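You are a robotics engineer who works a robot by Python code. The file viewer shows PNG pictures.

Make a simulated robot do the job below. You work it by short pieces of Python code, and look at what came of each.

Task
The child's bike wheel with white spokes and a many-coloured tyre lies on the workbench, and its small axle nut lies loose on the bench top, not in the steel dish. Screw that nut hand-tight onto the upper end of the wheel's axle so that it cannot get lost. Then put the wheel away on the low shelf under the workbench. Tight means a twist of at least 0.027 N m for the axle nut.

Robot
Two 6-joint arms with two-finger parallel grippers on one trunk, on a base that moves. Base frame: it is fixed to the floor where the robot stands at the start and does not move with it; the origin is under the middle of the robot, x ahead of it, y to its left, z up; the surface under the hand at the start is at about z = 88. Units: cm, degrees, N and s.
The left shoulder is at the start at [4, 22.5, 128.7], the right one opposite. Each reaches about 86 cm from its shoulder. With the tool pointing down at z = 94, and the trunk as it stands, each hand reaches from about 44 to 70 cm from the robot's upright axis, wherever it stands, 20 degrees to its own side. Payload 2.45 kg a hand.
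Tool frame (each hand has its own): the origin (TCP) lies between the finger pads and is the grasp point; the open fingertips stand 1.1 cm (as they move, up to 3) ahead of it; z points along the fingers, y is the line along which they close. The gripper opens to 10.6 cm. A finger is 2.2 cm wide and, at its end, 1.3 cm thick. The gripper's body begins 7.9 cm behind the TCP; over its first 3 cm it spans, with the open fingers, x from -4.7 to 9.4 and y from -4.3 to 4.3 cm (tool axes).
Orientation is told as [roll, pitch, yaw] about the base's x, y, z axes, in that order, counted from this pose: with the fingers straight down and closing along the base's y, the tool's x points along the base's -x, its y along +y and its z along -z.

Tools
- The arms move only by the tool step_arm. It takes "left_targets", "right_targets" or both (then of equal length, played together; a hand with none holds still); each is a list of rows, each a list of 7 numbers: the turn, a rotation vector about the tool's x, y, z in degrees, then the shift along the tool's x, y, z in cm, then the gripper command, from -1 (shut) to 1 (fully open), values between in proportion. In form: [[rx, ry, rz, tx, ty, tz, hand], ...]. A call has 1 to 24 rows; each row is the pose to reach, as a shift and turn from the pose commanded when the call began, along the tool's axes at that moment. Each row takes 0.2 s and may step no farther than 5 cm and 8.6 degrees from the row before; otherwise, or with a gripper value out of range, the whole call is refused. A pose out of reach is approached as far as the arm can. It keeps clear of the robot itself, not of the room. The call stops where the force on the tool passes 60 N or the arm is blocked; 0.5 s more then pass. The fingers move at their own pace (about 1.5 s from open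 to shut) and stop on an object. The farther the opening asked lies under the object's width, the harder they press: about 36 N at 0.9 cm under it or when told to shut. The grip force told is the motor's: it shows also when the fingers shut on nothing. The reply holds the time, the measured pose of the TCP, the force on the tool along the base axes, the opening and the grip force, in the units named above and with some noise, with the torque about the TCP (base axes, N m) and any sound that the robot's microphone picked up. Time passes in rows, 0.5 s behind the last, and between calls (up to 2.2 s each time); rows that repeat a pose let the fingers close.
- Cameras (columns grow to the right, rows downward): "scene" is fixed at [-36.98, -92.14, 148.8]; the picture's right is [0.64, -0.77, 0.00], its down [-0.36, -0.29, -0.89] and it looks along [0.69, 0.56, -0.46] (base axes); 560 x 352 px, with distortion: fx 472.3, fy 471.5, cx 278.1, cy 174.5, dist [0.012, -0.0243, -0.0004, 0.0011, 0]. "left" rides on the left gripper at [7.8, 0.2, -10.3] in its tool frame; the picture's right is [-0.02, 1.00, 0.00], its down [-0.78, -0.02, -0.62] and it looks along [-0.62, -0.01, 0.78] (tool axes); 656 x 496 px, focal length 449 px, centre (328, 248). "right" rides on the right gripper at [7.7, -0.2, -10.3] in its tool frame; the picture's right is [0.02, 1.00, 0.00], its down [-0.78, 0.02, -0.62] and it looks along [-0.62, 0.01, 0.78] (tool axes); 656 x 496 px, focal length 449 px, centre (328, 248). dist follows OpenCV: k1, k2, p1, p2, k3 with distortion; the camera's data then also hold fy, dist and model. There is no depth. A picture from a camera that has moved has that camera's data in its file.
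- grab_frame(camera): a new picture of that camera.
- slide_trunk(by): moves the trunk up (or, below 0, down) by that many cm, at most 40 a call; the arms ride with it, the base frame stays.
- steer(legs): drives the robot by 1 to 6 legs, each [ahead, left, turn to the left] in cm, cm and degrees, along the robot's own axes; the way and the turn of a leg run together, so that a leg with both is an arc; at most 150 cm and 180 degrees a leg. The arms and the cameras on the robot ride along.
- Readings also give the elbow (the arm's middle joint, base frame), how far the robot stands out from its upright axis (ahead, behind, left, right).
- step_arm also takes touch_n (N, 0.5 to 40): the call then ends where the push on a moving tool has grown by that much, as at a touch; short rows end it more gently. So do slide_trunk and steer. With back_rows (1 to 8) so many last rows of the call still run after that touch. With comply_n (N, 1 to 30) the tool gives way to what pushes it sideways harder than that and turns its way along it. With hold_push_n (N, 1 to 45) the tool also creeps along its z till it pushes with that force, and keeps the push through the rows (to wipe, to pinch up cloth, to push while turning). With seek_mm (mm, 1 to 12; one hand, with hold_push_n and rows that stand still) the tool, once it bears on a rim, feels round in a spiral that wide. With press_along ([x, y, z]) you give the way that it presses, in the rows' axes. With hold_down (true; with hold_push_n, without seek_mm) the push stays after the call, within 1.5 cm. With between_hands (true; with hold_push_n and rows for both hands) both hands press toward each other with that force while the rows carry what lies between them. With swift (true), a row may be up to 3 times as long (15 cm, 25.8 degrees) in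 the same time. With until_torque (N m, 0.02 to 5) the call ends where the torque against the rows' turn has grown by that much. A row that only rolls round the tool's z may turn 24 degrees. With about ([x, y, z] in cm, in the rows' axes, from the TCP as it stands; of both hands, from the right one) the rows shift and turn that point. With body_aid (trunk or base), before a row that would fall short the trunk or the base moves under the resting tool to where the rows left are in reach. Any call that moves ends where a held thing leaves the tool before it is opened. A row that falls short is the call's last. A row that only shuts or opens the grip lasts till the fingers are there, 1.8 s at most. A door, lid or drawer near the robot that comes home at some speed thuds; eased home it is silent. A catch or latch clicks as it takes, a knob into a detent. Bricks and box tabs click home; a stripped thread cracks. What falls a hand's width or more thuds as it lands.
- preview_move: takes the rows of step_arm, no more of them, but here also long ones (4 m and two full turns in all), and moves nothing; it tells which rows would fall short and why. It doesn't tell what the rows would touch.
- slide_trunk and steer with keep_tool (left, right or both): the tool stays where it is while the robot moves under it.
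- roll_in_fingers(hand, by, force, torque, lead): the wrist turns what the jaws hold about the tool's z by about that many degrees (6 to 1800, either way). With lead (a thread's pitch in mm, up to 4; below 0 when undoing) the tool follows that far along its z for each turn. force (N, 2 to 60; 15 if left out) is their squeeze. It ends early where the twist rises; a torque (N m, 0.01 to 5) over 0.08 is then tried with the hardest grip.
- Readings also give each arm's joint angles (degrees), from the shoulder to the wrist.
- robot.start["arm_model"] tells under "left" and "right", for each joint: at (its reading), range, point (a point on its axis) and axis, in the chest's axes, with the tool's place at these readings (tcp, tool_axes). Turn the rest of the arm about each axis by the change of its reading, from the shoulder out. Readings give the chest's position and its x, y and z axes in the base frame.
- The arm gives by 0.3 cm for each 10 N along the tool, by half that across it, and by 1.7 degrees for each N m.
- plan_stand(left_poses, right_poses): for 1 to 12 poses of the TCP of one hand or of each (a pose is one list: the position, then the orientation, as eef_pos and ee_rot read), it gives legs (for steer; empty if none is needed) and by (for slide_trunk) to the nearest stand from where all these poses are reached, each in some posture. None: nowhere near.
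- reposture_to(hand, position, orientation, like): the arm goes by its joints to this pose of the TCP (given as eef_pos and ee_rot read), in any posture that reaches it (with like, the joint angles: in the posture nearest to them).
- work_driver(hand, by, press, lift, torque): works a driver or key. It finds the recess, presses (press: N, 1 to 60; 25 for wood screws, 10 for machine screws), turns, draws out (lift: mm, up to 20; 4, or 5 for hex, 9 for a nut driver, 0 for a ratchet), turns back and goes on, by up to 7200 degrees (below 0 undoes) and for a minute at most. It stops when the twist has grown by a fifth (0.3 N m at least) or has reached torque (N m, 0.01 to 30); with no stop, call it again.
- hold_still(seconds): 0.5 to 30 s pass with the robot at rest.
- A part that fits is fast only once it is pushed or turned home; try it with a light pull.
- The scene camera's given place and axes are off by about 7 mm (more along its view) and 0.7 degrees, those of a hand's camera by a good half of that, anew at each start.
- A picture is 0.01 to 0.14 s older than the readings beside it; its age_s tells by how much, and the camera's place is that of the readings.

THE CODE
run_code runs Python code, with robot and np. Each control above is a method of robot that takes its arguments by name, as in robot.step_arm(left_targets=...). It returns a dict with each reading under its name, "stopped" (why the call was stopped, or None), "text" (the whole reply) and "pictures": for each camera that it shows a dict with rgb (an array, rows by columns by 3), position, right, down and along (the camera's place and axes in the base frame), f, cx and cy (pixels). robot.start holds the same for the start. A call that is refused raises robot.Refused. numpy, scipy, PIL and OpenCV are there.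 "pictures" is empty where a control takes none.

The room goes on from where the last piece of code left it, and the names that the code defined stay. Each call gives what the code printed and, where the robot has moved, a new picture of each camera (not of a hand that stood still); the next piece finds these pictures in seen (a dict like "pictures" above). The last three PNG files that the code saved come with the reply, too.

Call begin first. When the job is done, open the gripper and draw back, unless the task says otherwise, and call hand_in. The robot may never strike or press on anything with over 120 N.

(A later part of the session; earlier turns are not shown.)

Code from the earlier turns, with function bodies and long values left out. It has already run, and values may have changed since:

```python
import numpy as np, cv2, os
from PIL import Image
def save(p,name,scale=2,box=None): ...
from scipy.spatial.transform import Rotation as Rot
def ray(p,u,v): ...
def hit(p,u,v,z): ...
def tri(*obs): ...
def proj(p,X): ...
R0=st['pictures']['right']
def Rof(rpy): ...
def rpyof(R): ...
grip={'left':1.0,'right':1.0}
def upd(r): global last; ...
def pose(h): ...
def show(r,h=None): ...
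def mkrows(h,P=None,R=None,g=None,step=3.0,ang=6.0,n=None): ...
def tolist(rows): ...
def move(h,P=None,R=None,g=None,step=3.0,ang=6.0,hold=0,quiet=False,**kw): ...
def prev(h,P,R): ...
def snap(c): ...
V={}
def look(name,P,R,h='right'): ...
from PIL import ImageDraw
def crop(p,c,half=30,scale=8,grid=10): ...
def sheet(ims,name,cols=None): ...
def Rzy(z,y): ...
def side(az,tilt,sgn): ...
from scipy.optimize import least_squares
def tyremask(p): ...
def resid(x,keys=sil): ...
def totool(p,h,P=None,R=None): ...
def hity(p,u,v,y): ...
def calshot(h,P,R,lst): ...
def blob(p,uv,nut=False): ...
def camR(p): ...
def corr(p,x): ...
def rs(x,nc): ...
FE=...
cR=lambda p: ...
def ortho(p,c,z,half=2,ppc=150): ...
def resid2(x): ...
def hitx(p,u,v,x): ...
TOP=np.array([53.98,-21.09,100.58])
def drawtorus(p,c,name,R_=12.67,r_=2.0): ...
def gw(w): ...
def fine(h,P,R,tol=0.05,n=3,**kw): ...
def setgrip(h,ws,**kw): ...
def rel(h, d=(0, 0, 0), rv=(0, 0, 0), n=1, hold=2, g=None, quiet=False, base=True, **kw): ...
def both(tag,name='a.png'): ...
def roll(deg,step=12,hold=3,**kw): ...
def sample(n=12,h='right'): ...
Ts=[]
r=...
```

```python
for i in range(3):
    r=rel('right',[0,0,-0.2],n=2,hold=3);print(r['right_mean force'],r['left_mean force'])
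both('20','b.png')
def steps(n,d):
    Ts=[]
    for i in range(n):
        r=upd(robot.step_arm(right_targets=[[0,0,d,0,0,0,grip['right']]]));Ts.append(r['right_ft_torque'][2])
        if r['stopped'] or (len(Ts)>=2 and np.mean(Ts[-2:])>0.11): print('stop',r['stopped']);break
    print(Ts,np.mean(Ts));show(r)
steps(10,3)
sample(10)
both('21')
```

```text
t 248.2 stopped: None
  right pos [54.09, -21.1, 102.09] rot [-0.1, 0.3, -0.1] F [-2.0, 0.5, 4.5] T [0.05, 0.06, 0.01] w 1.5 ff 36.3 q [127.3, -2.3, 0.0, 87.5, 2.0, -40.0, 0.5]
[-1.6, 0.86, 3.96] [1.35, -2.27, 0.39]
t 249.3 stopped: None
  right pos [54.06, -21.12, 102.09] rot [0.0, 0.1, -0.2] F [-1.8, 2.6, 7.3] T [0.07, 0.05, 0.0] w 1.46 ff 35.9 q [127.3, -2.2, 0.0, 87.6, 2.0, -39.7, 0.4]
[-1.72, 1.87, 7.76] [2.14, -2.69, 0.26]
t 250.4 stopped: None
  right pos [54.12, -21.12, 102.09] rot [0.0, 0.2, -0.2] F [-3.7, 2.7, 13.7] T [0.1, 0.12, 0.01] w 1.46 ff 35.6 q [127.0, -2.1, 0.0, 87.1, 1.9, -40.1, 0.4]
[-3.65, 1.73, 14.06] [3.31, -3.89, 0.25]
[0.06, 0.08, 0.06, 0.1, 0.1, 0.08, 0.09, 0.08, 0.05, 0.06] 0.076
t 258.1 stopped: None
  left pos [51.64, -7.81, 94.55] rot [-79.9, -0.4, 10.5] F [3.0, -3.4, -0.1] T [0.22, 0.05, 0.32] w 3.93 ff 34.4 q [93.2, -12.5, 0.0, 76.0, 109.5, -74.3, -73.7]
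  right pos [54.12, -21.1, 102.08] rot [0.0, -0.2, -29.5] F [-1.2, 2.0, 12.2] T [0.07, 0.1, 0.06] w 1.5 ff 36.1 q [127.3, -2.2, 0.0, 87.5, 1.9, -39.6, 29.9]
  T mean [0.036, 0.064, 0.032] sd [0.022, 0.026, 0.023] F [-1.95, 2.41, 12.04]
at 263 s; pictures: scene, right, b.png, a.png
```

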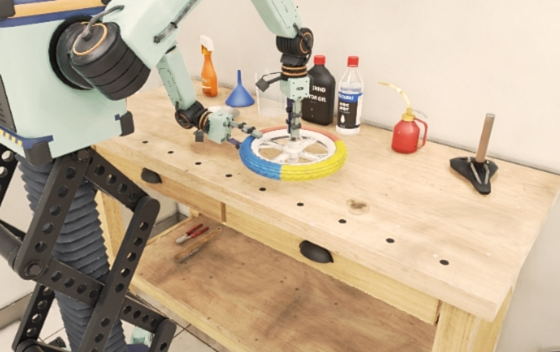

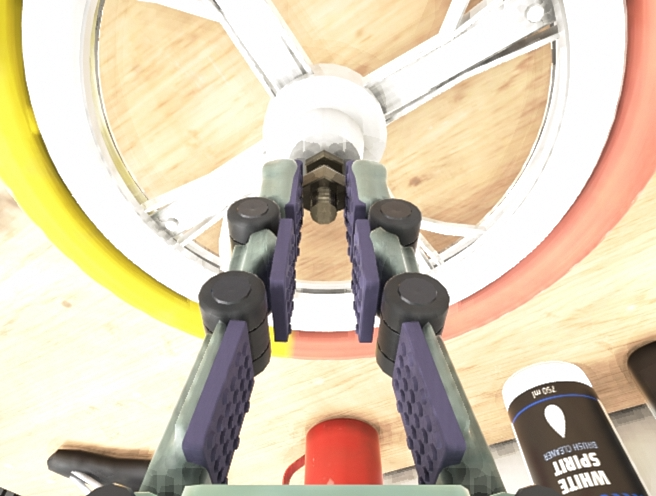

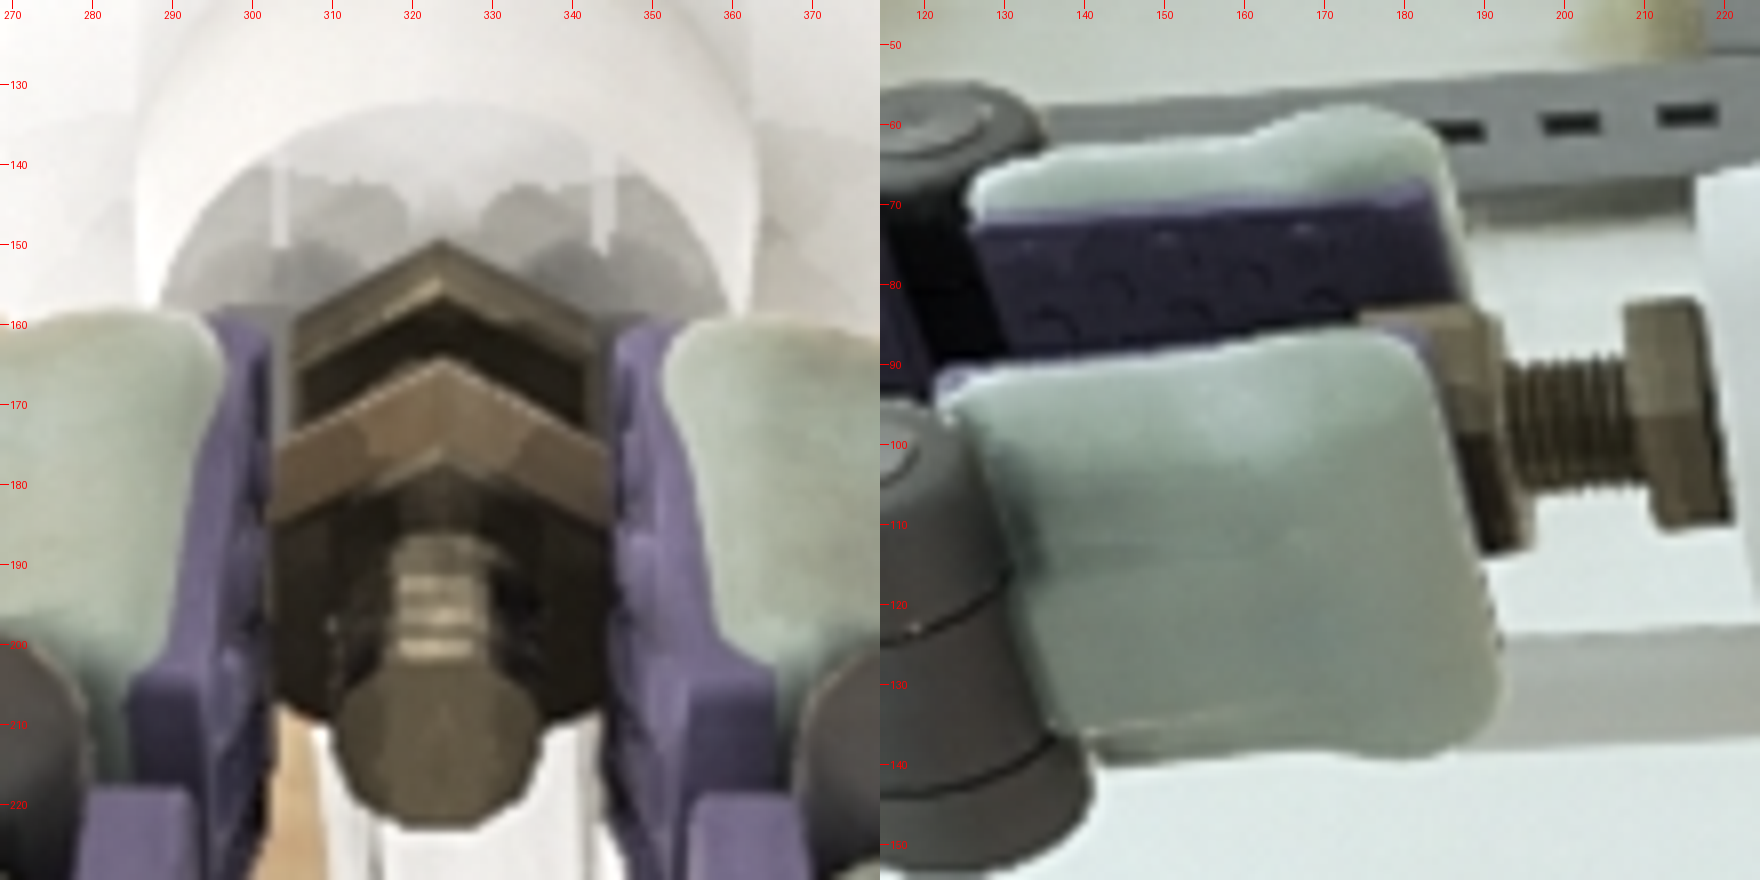

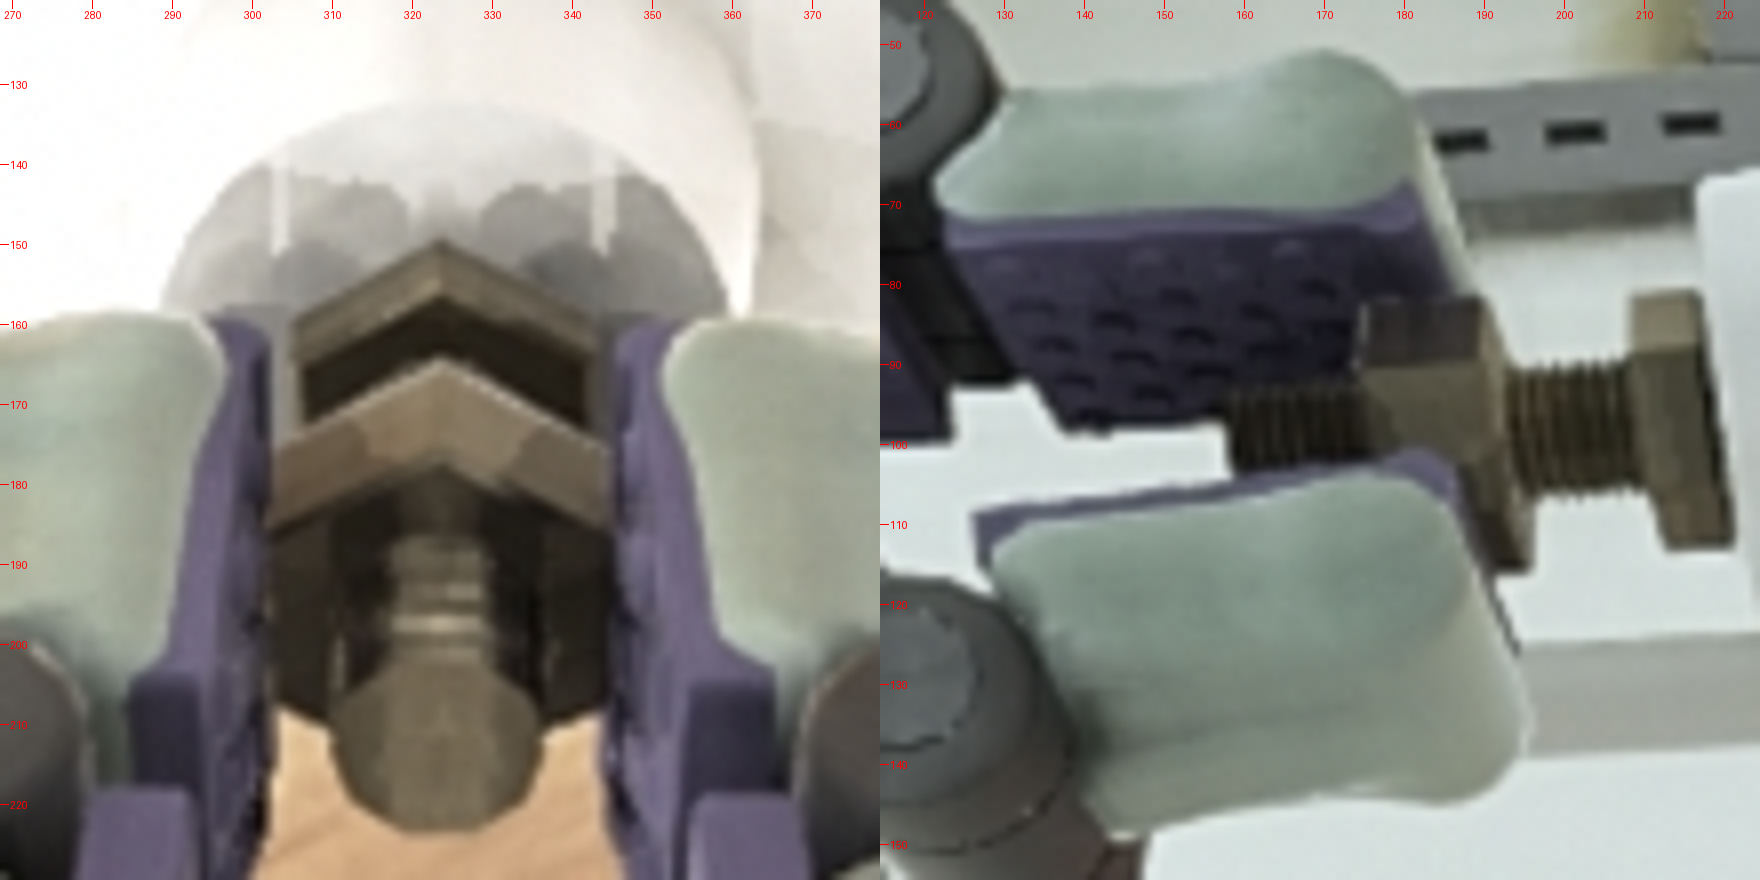

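```python
r=rel('right',[0,0,0.38],n=2,hold=3);print(r['right_mean force'],r['left_mean force'])
steps(10,-2)
both('22')
```

```text
t 264.2 stopped: None
  right pos [54.11, -21.1, 102.08] rot [0.0, -0.2, -29.9] F [-0.7, 2.2, 3.3] T [0.07, 0.01, 0.05] w 1.5 ff 35.9 q [127.4, -2.2, 0.0, 87.8, 2.0, -39.4, 30.1]
[-0.87, 3.39, 3.84] [2.21, -3.16, -0.21]
[-0.03, -0.04, -0.02, -0.08, -0.03, -0.02, -0.02, -0.05, -0.03, -0.03] -0.03500000000000001
t 270.9 stopped: None
  left pos [51.56, -7.77, 94.49] rot [-79.8, 0.0, 10.2] F [1.5, -1.8, 0.0] T [0.19, 0.22, 0.04] w 3.93 ff 34.3 q [93.1, -12.4, 0.0, 75.7, 108.9, -74.4, -73.2]
  right pos [54.05, -21.09, 101.97] rot [0.1, 0.2, -10.5] F [-1.8, 2.9, 4.0] T [0.11, 0.07, -0.03] w 1.5 ff 35.9 q [127.2, -2.1, 0.0, 87.3, 2.2, -40.2, 10.5]
at 271 s; pictures: scene, right, a.png
```

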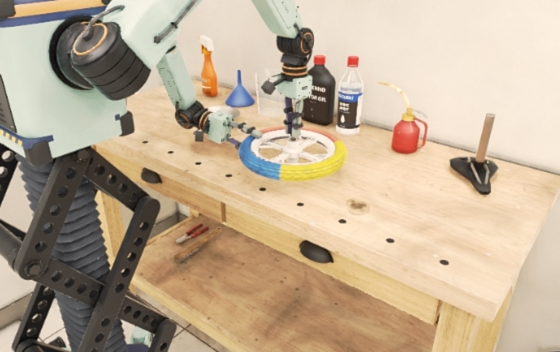

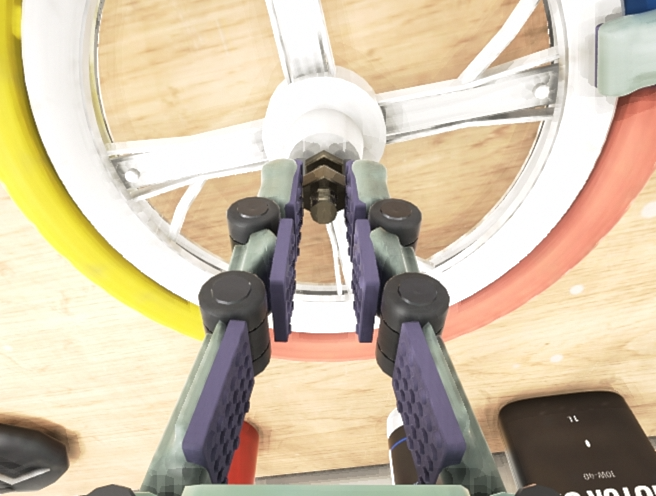

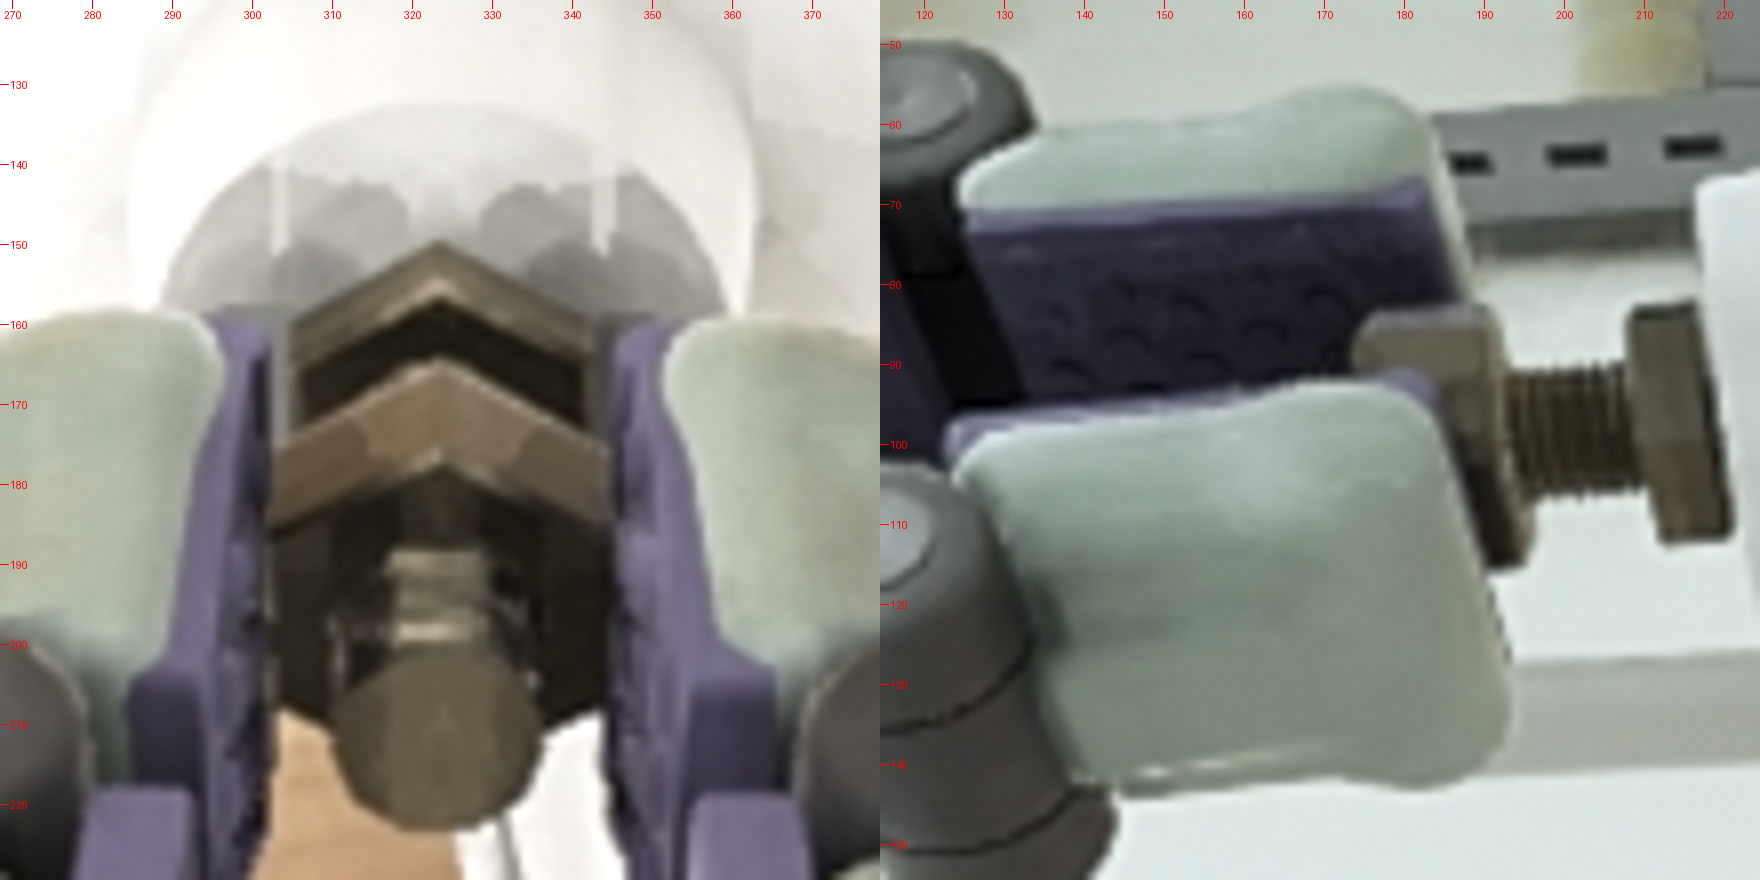

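```python
r=rel('right',[0,0,-0.42],n=3,hold=3);print(r['right_mean force'])
steps(7,3)
r=rel('right',[0,0,0.6],n=3,hold=3);print(r['right_mean force'])
setgrip('right',[1.2,1.6,2.0,2.6,3.2,3.2])
both('23','b.png')
rel('right',[0,0,5],n=5)
both('24')
```

```text
t 272.1 stopped: None
  right pos [54.04, -21.08, 101.97] rot [0.0, 0.1, -10.5] F [-1.9, 0.7, 9.8] T [0.02, 0.09, -0.06] w 1.5 ff 35.3 q [127.1, -2.2, 0.0, 87.3, 2.1, -40.1, 10.5]
[-2.24, 0.19, 9.76]
[0.06, 0.03, 0.09, 0.12, 0.06, 0.09, 0.09] 0.07714285714285714
t 277.3 stopped: None
  left pos [51.59, -7.79, 94.52] rot [-79.8, -0.3, 10.4] F [3.1, -2.5, 0.1] T [0.3, 0.12, 0.22] w 3.93 ff 34.3 q [93.2, -12.5, 0.0, 75.9, 109.2, -74.2, -73.5]
  right pos [54.21, -20.95, 102.06] rot [-0.2, -0.1, -30.8] F [-1.4, 2.7, 12.1] T [0.13, 0.03, 0.09] w 1.5 ff 35.1 q [127.1, -2.3, 0.0, 87.3, 1.9, -39.9, 31.2]
t 278.6 stopped: None
  right pos [54.2, -20.94, 102.07] rot [-0.3, 0.0, -31.0] F [0.6, 3.8, 0.4] T [0.08, -0.15, -0.02] w 1.5 ff 36.3 q [127.3, -2.4, 0.0, 87.6, 1.9, -39.9, 31.4]
[0.23, 3.19, -0.1]
t 280.8 stopped: None
  right pos [53.89, -20.97, 102.18] rot [-0.2, 0.0, -31.0] F [-0.1, 0.2, -0.4] T [0.01, 0.02, 0.02] w 3.17 ff 0.0 q [127.5, -2.3, 0.0, 87.7, 1.9, -39.9, 31.3]
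t 282.3 stopped: None
  right pos [54.07, -21.28, 106.95] rot [-0.2, 0.0, -31.0] F [-0.3, 0.6, -0.1] T [-0.04, 0.01, 0.03] w 3.17 ff 0.1 q [133.3, -2.1, 0.0, 88.2, 1.8, -45.1, 31.2]
at 282 s; pictures: scene, right, b.png, a.png
```

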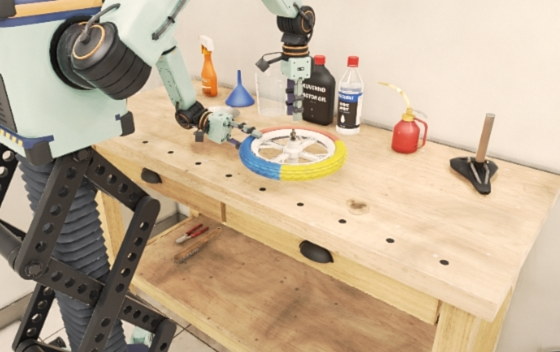

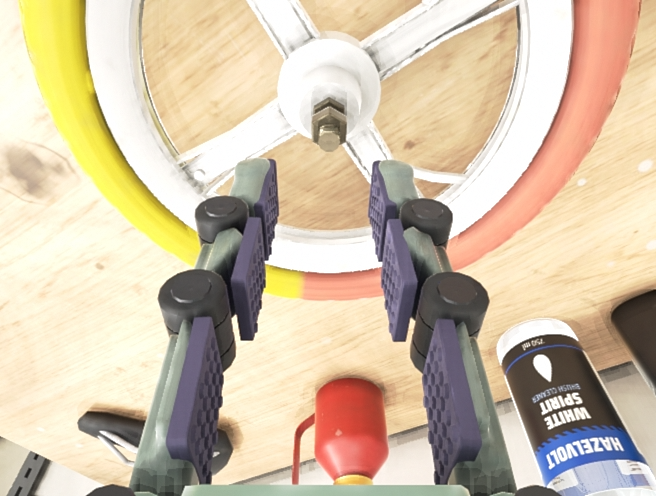

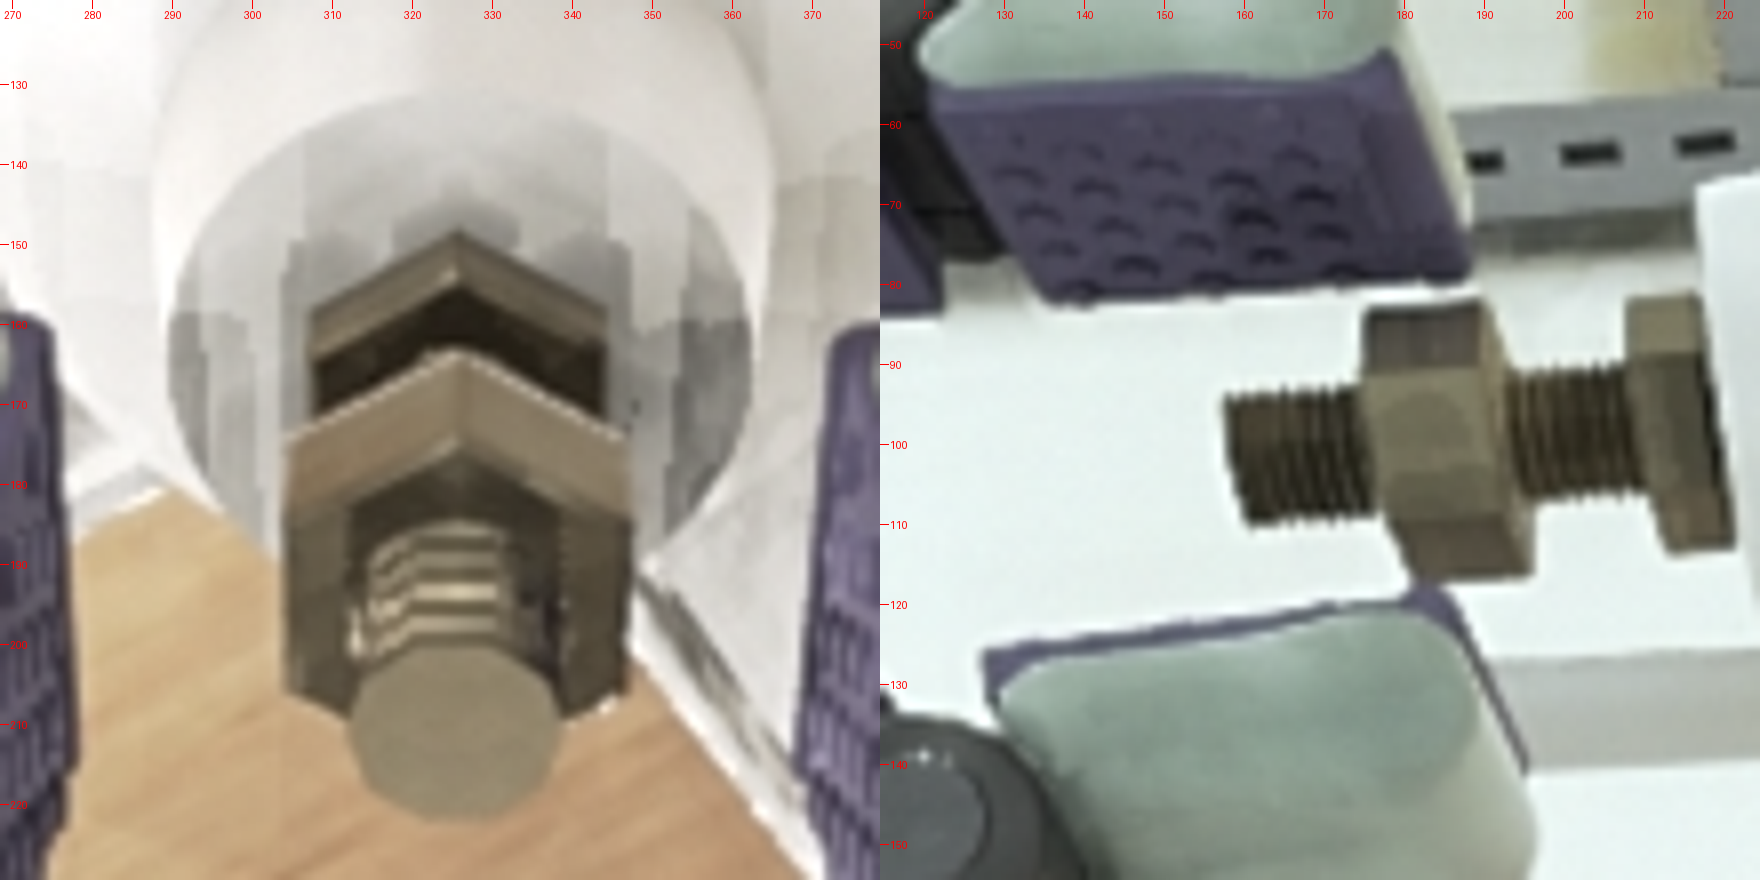

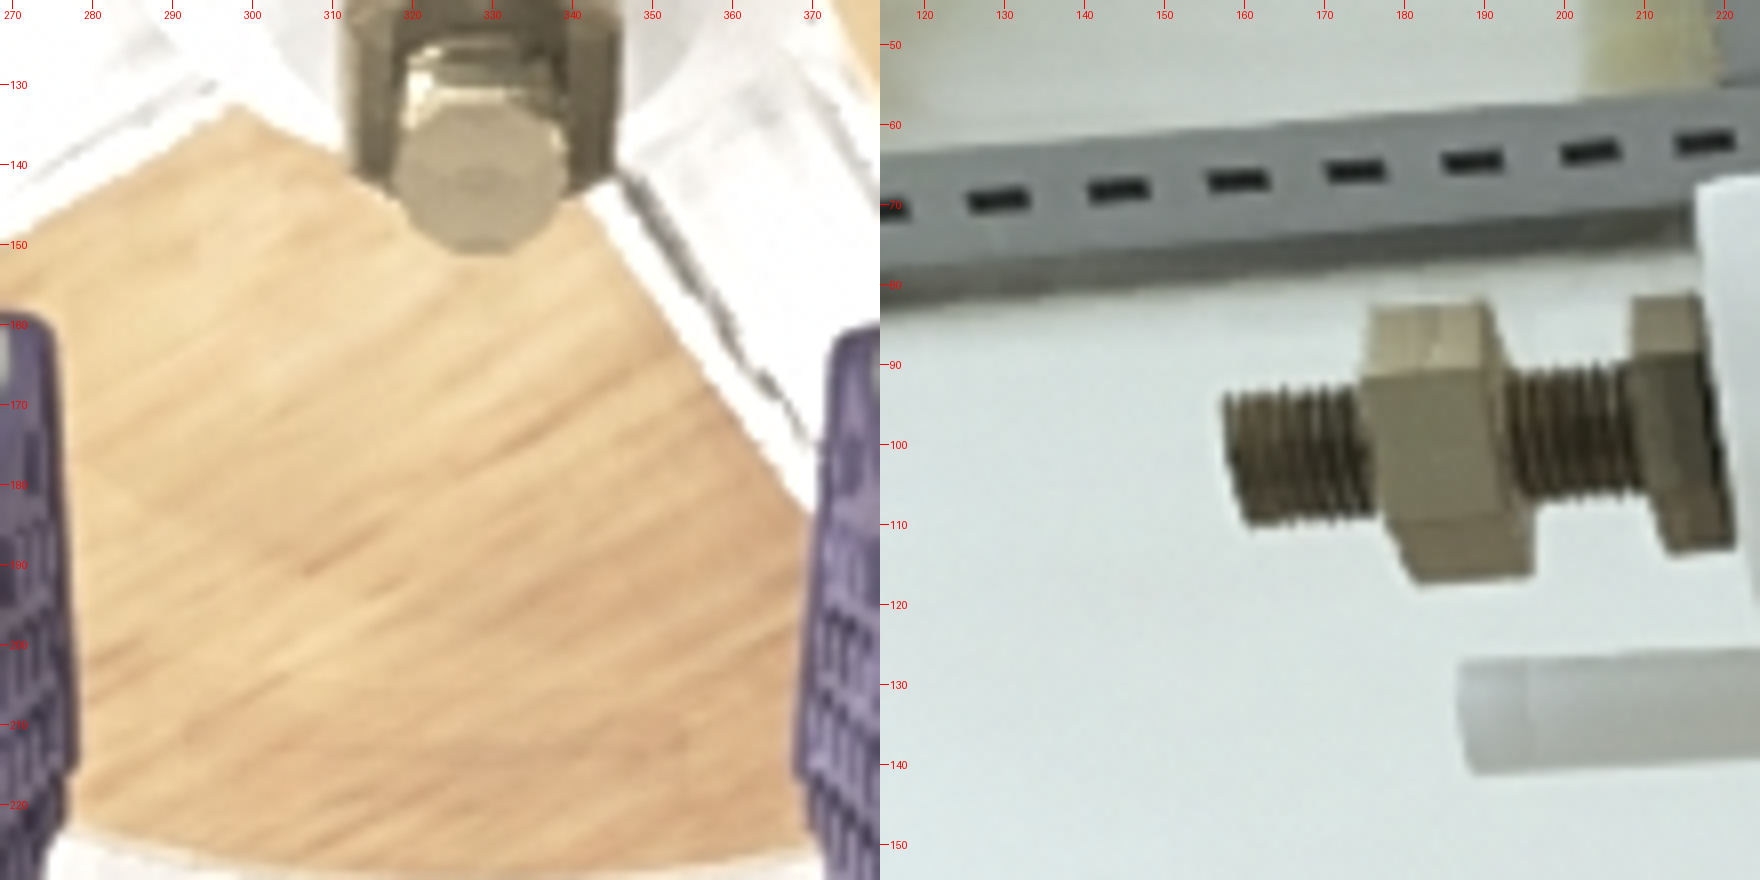

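```python
S=snap('scene')
# average a few frames for a clean picture
acc=np.mean([np.asarray(snap('scene')['rgb']).astype(float) for i in range(6)],0);S=dict(S);S['rgb']=acc.astype(np.uint8)
pts=[(FE['h1'],(300.0,203.8)),(FE['h2'],(342.0,220.8)),(FE['h3'],(389.6,240.2)),(FE['h4'],(443.8,262.0)),(FE['nut'],(375.2,219.0)),(TOP,(292.6,128.8))]
for X,uv in pts: print(proj(S,X),uv)
def rs2(x):
    q=corr(S,x);return np.concatenate([np.ravel([proj(q,X)-uv for X,uv in pts]),x[:3]/[.7,.7,1.5]*.5,x[3:]/.7*.5])
f=least_squares(rs2,np.zeros(6));print(f.x,f.fun);XS=f.x;SC=corr(S,XS)
def gridimg(p,box,scale,grid=20):
    im=Image.fromarray(np.asarray(p['rgb']).astype(np.uint8)).crop(box);im=im.resize((im.width*scale,im.height*scale),Image.BICUBIC);d=ImageDraw.Draw(im)
    for u in range((box[0]//grid+1)*grid,box[2],grid):
        x=(u-box[0]+.5)*scale;d.line([x,0,x,8],fill=(255,0,0));d.text((x-8,9),str(u),fill=(255,0,0))
        for v in range((box[1]//grid+1)*grid,box[3],grid):
            y=(v-box[1]+.5)*scale;d.ellipse([x-1,y-1,x+1,y+1],fill=(0,0,255))
    for v in range((box[1]//grid+1)*grid,box[3],grid):
        y=(v-box[1]+.5)*scale;d.line([0,y,8,y],fill=(255,0,0));d.text((10,y-5),str(v),fill=(255,0,0))
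    return im
gridimg(S,(60,130,310,352),5).save('a.png');gridimg(S,(290,200,560,352),5).save('b.png')
```

```text
[296.6  210.61] (300.0, 203.8)
[339.38 227.35] (342.0, 220.8)
[387.8  246.79] (389.6, 240.2)
[443.6  269.79] (443.8, 262.0)
[373.   224.32] (375.2, 219.0)
[289.27 135.01] (292.6, 128.8)
[-0.28  0.08 -1.56 -0.71 -0.29 -0.26] [-0.25  0.23 -0.13 -0.13 -0.13 -0.24  0.4   0.73 -0.15 -1.15  0.21  0.56
 -0.2   0.05 -0.52 -0.51 -0.21 -0.19]
at 282 s; pictures: a.png, b.png
```

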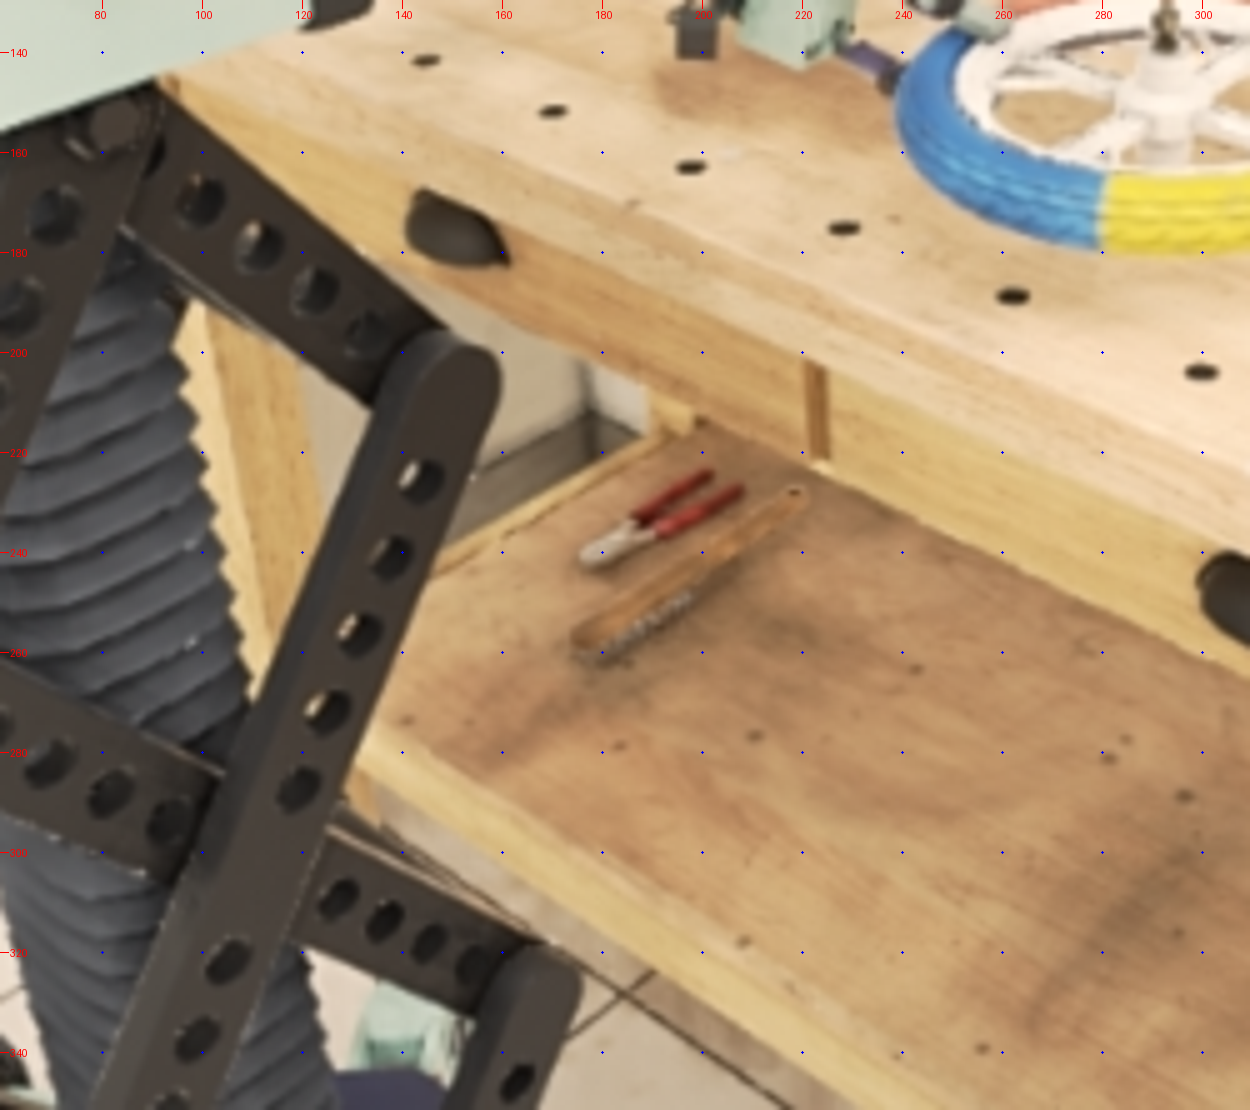

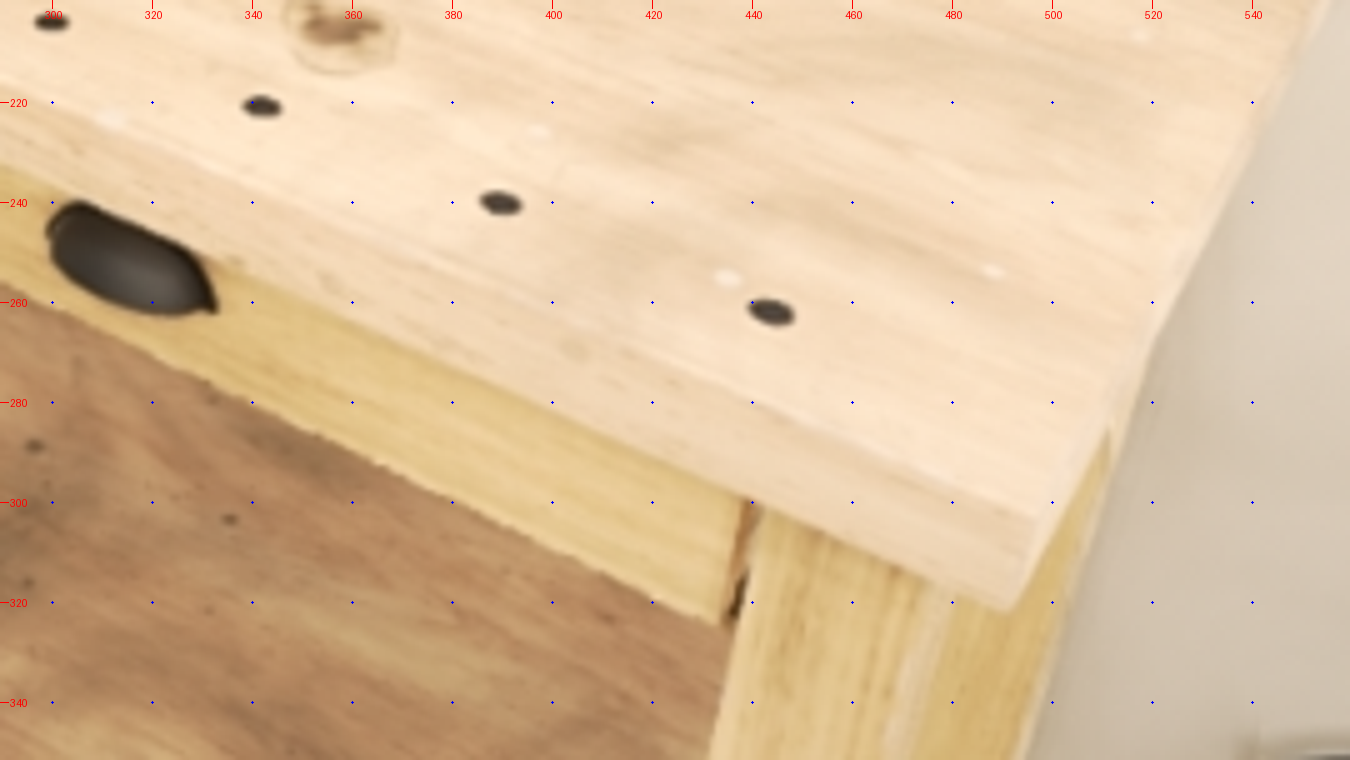

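```python
def hitpl(p,u,v,X0,n):
    o,d=ray(p,u,v);return o+d*((X0-o)@n)/(d@n)
c=hit(SC,497,303.5,88);print('corner',c,hit(SC,180,165,88),hit(cR(R0),328,3,88))
nb=np.array([np.cos(np.radians(1.8)),np.sin(np.radians(1.8)),0])
print('slab bottom',hitpl(SC,492,322,c,nb))
for sb in (2,3,4,5,6):
    X0=c+nb*sb
    print(sb,'apron',hitpl(SC,433,325,X0,nb),hitpl(SC,224,223,X0,nb),'leg',hitpl(SC,432,350,X0,nb),hitpl(SC,466,350,X0,nb),'Lleg',hitpl(SC,102,200,X0,nb),'shelf',hitpl(SC,140,281,X0,nb),hitpl(SC,228,343,X0,nb))
for z in (20,24,28):
    print(z,'front',hit(SC,140,281,z),hit(SC,228,343,z),'backleft',hit(SC,199,215,z),'left',hit(SC,147,245,z),'brush',hit(SC,178,260,z),hit(SC,220,228,z))
```

```text
corner [ 37.2  -81.93  88.  ] [36.24  5.76 88.  ] [ 35.34 -35.36  88.  ]
slab bottom [ 37.2  -81.99  83.44]
2 apron [ 38.87 -71.22  74.23] [ 36.95 -10.42  74.71] leg [ 38.89 -72.1   67.35] [ 39.1  -78.59  71.89] Lleg [34.96 52.97 58.44] shelf [35.46 37.19 28.14] [36.9  -8.74 26.2 ]
3 apron [ 39.86 -70.94  73.26] [37.92 -9.36 73.75] leg [ 39.89 -71.84  66.29] [ 40.09 -78.41  70.9 ] Lleg [35.9  54.85 57.27] shelf [36.41 38.86 26.58] [37.87 -7.66 24.62]
4 apron [ 40.85 -70.66  72.29] [38.89 -8.3  72.78] leg [ 40.88 -71.57  65.24] [ 41.09 -78.23  69.9 ] Lleg [36.85 56.72 56.1 ] shelf [37.35 40.53 25.02] [38.83 -6.57 23.03]
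5 apron [ 41.84 -70.39  71.32] [39.86 -7.25 71.82] leg [ 41.87 -71.3   64.18] [ 42.08 -78.04  68.9 ] Lleg [37.79 58.6  54.93] shelf [38.3  42.21 23.46] [39.8  -5.49 21.45]
6 apron [ 42.83 -70.11  70.36] [40.82 -6.19 70.86] leg [ 42.86 -71.04  63.12] [ 43.08 -77.86  67.9 ] Lleg [38.73 60.47 53.76] shelf [39.25 43.88 21.9 ] [40.77 -4.41 19.86]
20 front [40.41 45.92 20.  ] [40.68 -4.51 20.  ] backleft [88.97 64.57 20.  ] left [57.1  63.89 20.  ] brush [59.14 44.68 20.  ] [87.78 48.29 20.  ]
24 front [37.97 41.63 24.  ] [38.24 -7.24 24.  ] backleft [85.04 59.71 24.  ] left [54.16 59.04 24.  ] brush [56.14 40.43 24.  ] [83.88 43.93 24.  ]
28 front [35.54 37.34 28.  ] [35.8  -9.97 28.  ] backleft [81.11 54.84 28.  ] left [51.21 54.2  28.  ] brush [53.13 36.18 28.  ] [79.99 39.57 28.  ]
at 282 s; pictures: none, as the robot has not moved
```

```python
move('right',[50,-28,116],[0,0,-20],g=1.0)
move('right',[36,-48,116],[0,0,-80])
prev('right',[18,-58,116],[0,0,-170])
prev('right',[14,-58,116],Rot.from_euler('y',20,degrees=True).as_matrix()@Rof([0,0,-175]))
```

```text
t 283.8 stopped: None
  right pos [49.85, -27.64, 115.96] rot [-0.1, 0.1, -20.3] F [0.2, -0.9, 0.0] T [0.01, 0.04, -0.02] w 10.6 ff 0.0 q [149.0, 9.2, 0.0, 96.7, -10.1, -52.5, 21.7]
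t 286.2 stopped: None
  right pos [40.01, -42.63, 116.26] rot [-0.3, 0.2, -63.5] F [-0.3, 0.3, -0.1] T [0.03, 0.03, 0.01] w 10.6 ff 0.1 q [169.6, 52.1, 0.0, 108.6, -56.4, -68.9, 79.1]
right hand would fall short: row 1, 2, 3, 4, 5, 6, 7, 8, 9, 10, 11, 12, 13, 14 (row 1: joint 1 at its end (1 is at the shoulder); short by 1.8 cm and 7.0 degrees; no clear posture reaches the last pose from here; it does with the base -30.0 cm ahead and 0.0 to the left; with body_aid the robot looks for a place from which the rows are in reach)
right hand would fall short: row 1, 2, 3, 4, 5, 6, 7, 8, 9, 10, 11, 12, 13, 14, 15 (row 1: joint 1 at its end (1 is at the shoulder); short by 1.9 cm and 7.0 degrees; no clear posture reaches the last pose from here; it does with the base -14.1 cm ahead and 14.1 to the left; with body_aid the robot looks for a place from which the rows are in reach)
at 286 s; pictures: scene, right
```

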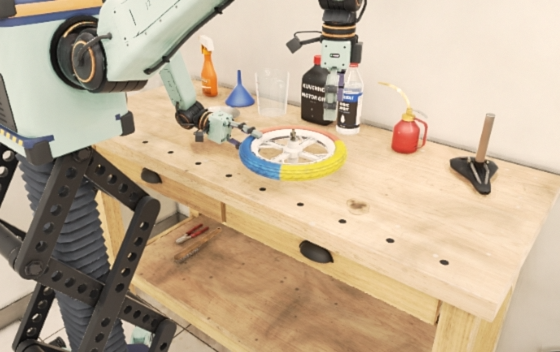

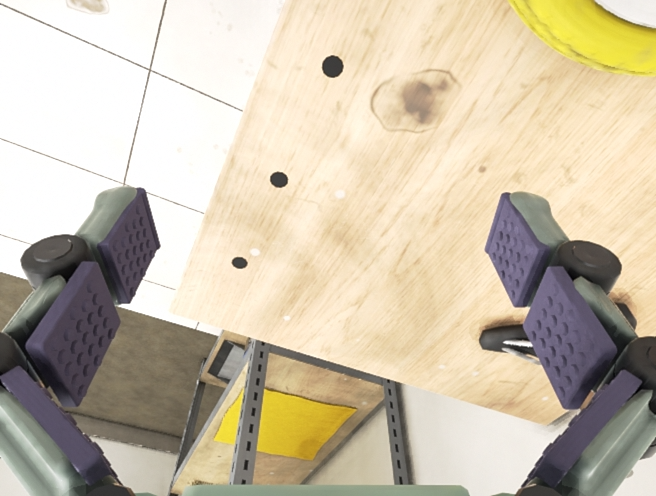

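```python
move('right',[41,-46,110],[0,0,20],ang=8)
move('right',[41,-46,110],[0,0,100],ang=8)
move('right',[41,-46,110],[0,0,160],ang=8,hold=2)
V['back1']=snap('right');save(V['back1'],'a.png',2)
Rb=Rot.from_euler('y',20,degrees=True).as_matrix()@Rof([0,0,160])
prev('right',[36,-48,110],Rb)
```

```text
t 289.2 stopped: None
  right pos [41.11, -46.02, 109.78] rot [-0.2, 0.0, 20.2] F [0.5, 0.3, 0.5] T [-0.04, 0.0, -0.01] w 10.6 ff 0.0 q [161.4, 58.5, 0.0, 104.5, -63.8, -64.3, -6.4]
t 291.7 stopped: None
  right pos [40.93, -46.04, 109.82] rot [0.1, -0.2, 99.7] F [-0.3, -0.3, 0.4] T [-0.02, 0.0, -0.02] w 10.6 ff 0.1 q [162.0, 59.0, 0.0, 104.6, -64.1, -65.1, -85.9]
t 293.9 stopped: None
  right pos [41.1, -45.94, 110.12] rot [-0.1, 0.1, 160.1] F [-0.3, -0.7, -0.1] T [0.01, 0.01, -0.01] w 10.6 ff 0.1 q [162.3, 58.7, 0.0, 104.8, -63.7, -65.0, -146.3]
every row is in reach
at 294 s; pictures: scene, right, a.png
```

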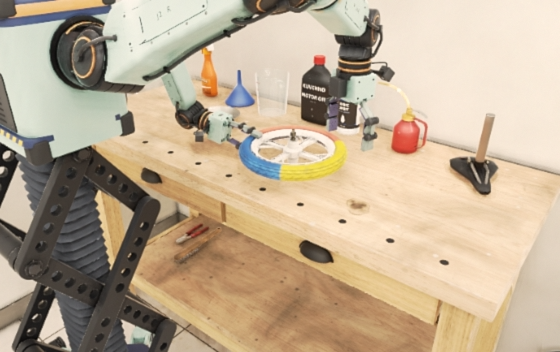

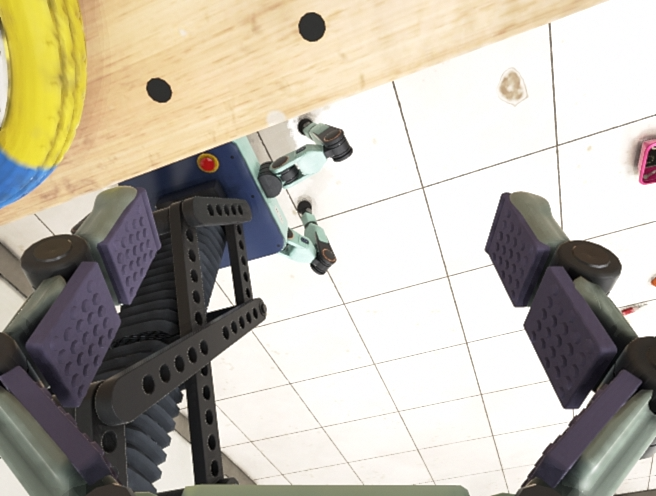

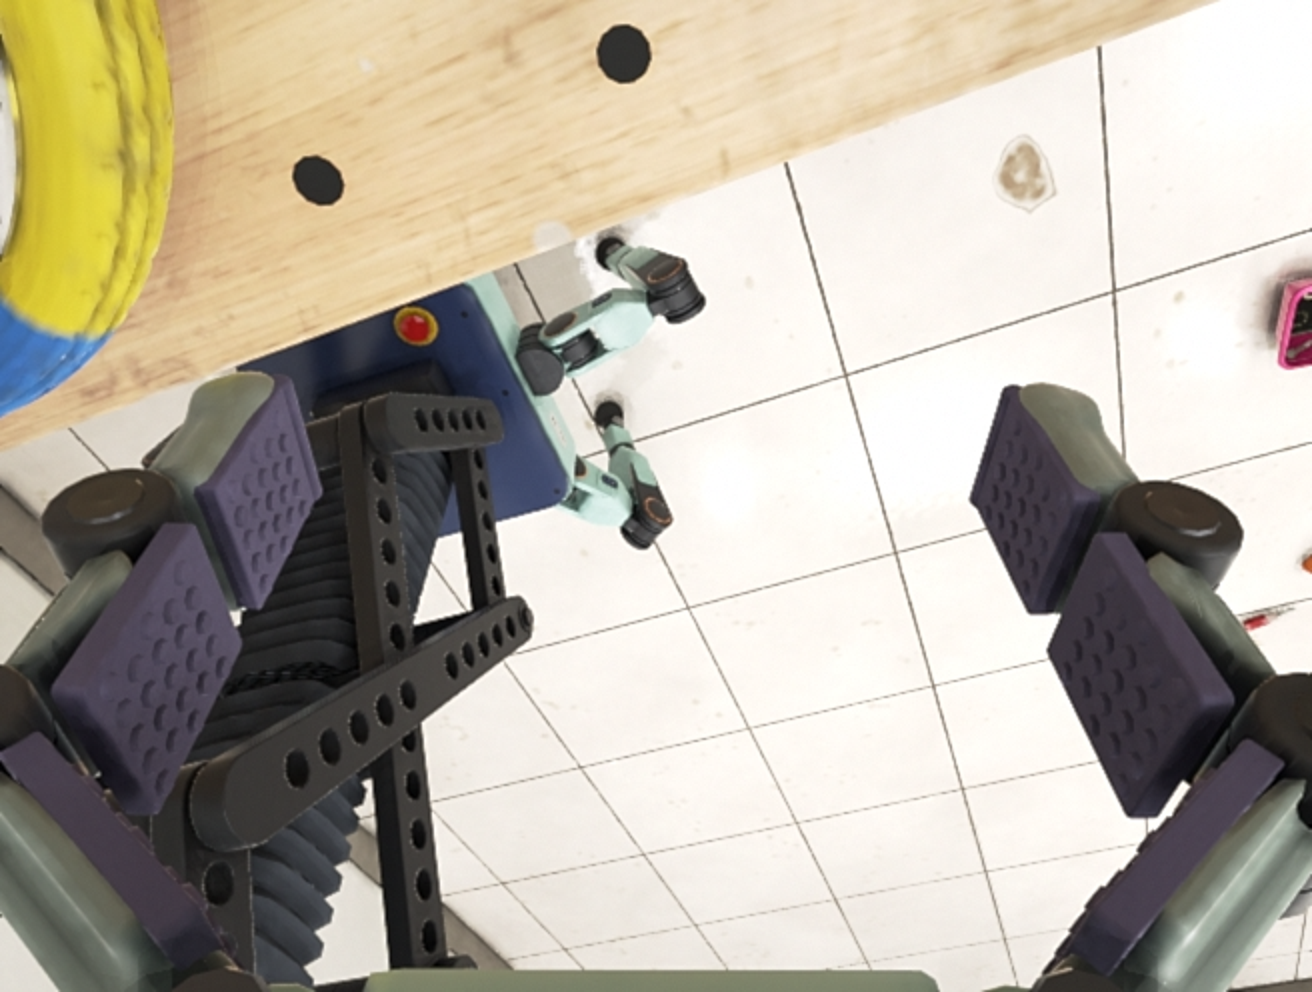

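```python
print('wall',hit(cR(V['back1']),240,470,0),hit(cR(V['back1']),25,290,0))
move('right',[42,-46,110],[0,0,60],ang=8,hold=1)
Vb=snap('left');Rb0=snap('right')
for i in range(3):
    r=rel('left',[0,0,0.6],n=3,hold=4);print(r['left_mean force'])
Va=snap('left');Ra=snap('right')
sample(8,'left')
Vc=snap('left')
sheet([Image.fromarray(p['rgb']) for p in (Vb,Va,Vc,Ra)],'a.png',2)
```

```text
wall [-178.83   79.31    0.  ] [-25.43  93.58   0.  ]
t 297.1 stopped: None
  right pos [41.92, -46.03, 110.1] rot [0.1, 0.0, 60.1] F [-0.2, -0.4, 0.2] T [0.0, 0.01, 0.0] w 10.6 ff 0.0 q [159.4, 55.6, 0.0, 102.7, -60.4, -62.6, -48.3]
t 298.6 stopped: None
  left pos [51.51, -7.81, 94.9] rot [-78.5, -0.2, 10.0] F [-0.5, -0.3, -7.2] T [0.95, 0.2, -0.05] w 3.93 ff 34.4 q [94.8, -12.8, 0.0, 77.4, 108.7, -73.4, -73.2]
[0.21, -0.18, -6.87]
t 301.4 stopped: None
  left pos [51.58, -7.78, 95.69] rot [-80.0, -0.3, 10.1] F [0.4, -0.2, -7.4] T [0.96, 0.18, 0.03] w 3.99 ff 35.9 q [95.4, -12.6, 0.0, 78.4, 109.4, -74.9, -73.8]
[0.26, 0.06, -7.1]
t 302.8 stopped: None
  left pos [51.56, -7.75, 96.26] rot [-80.1, -0.2, 10.0] F [0.6, -0.3, -6.1] T [0.86, 0.16, -0.01] w 3.99 ff 35.6 q [96.3, -12.8, 0.0, 79.1, 109.4, -75.2, -73.5]
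[-0.18, -0.05, -6.77]
  T mean [0.872, 0.168, -0.008] sd [0.016, 0.026, 0.019] F [0.04, -0.3, -6.76]
at 307 s; pictures: scene, right, left, a.png
```

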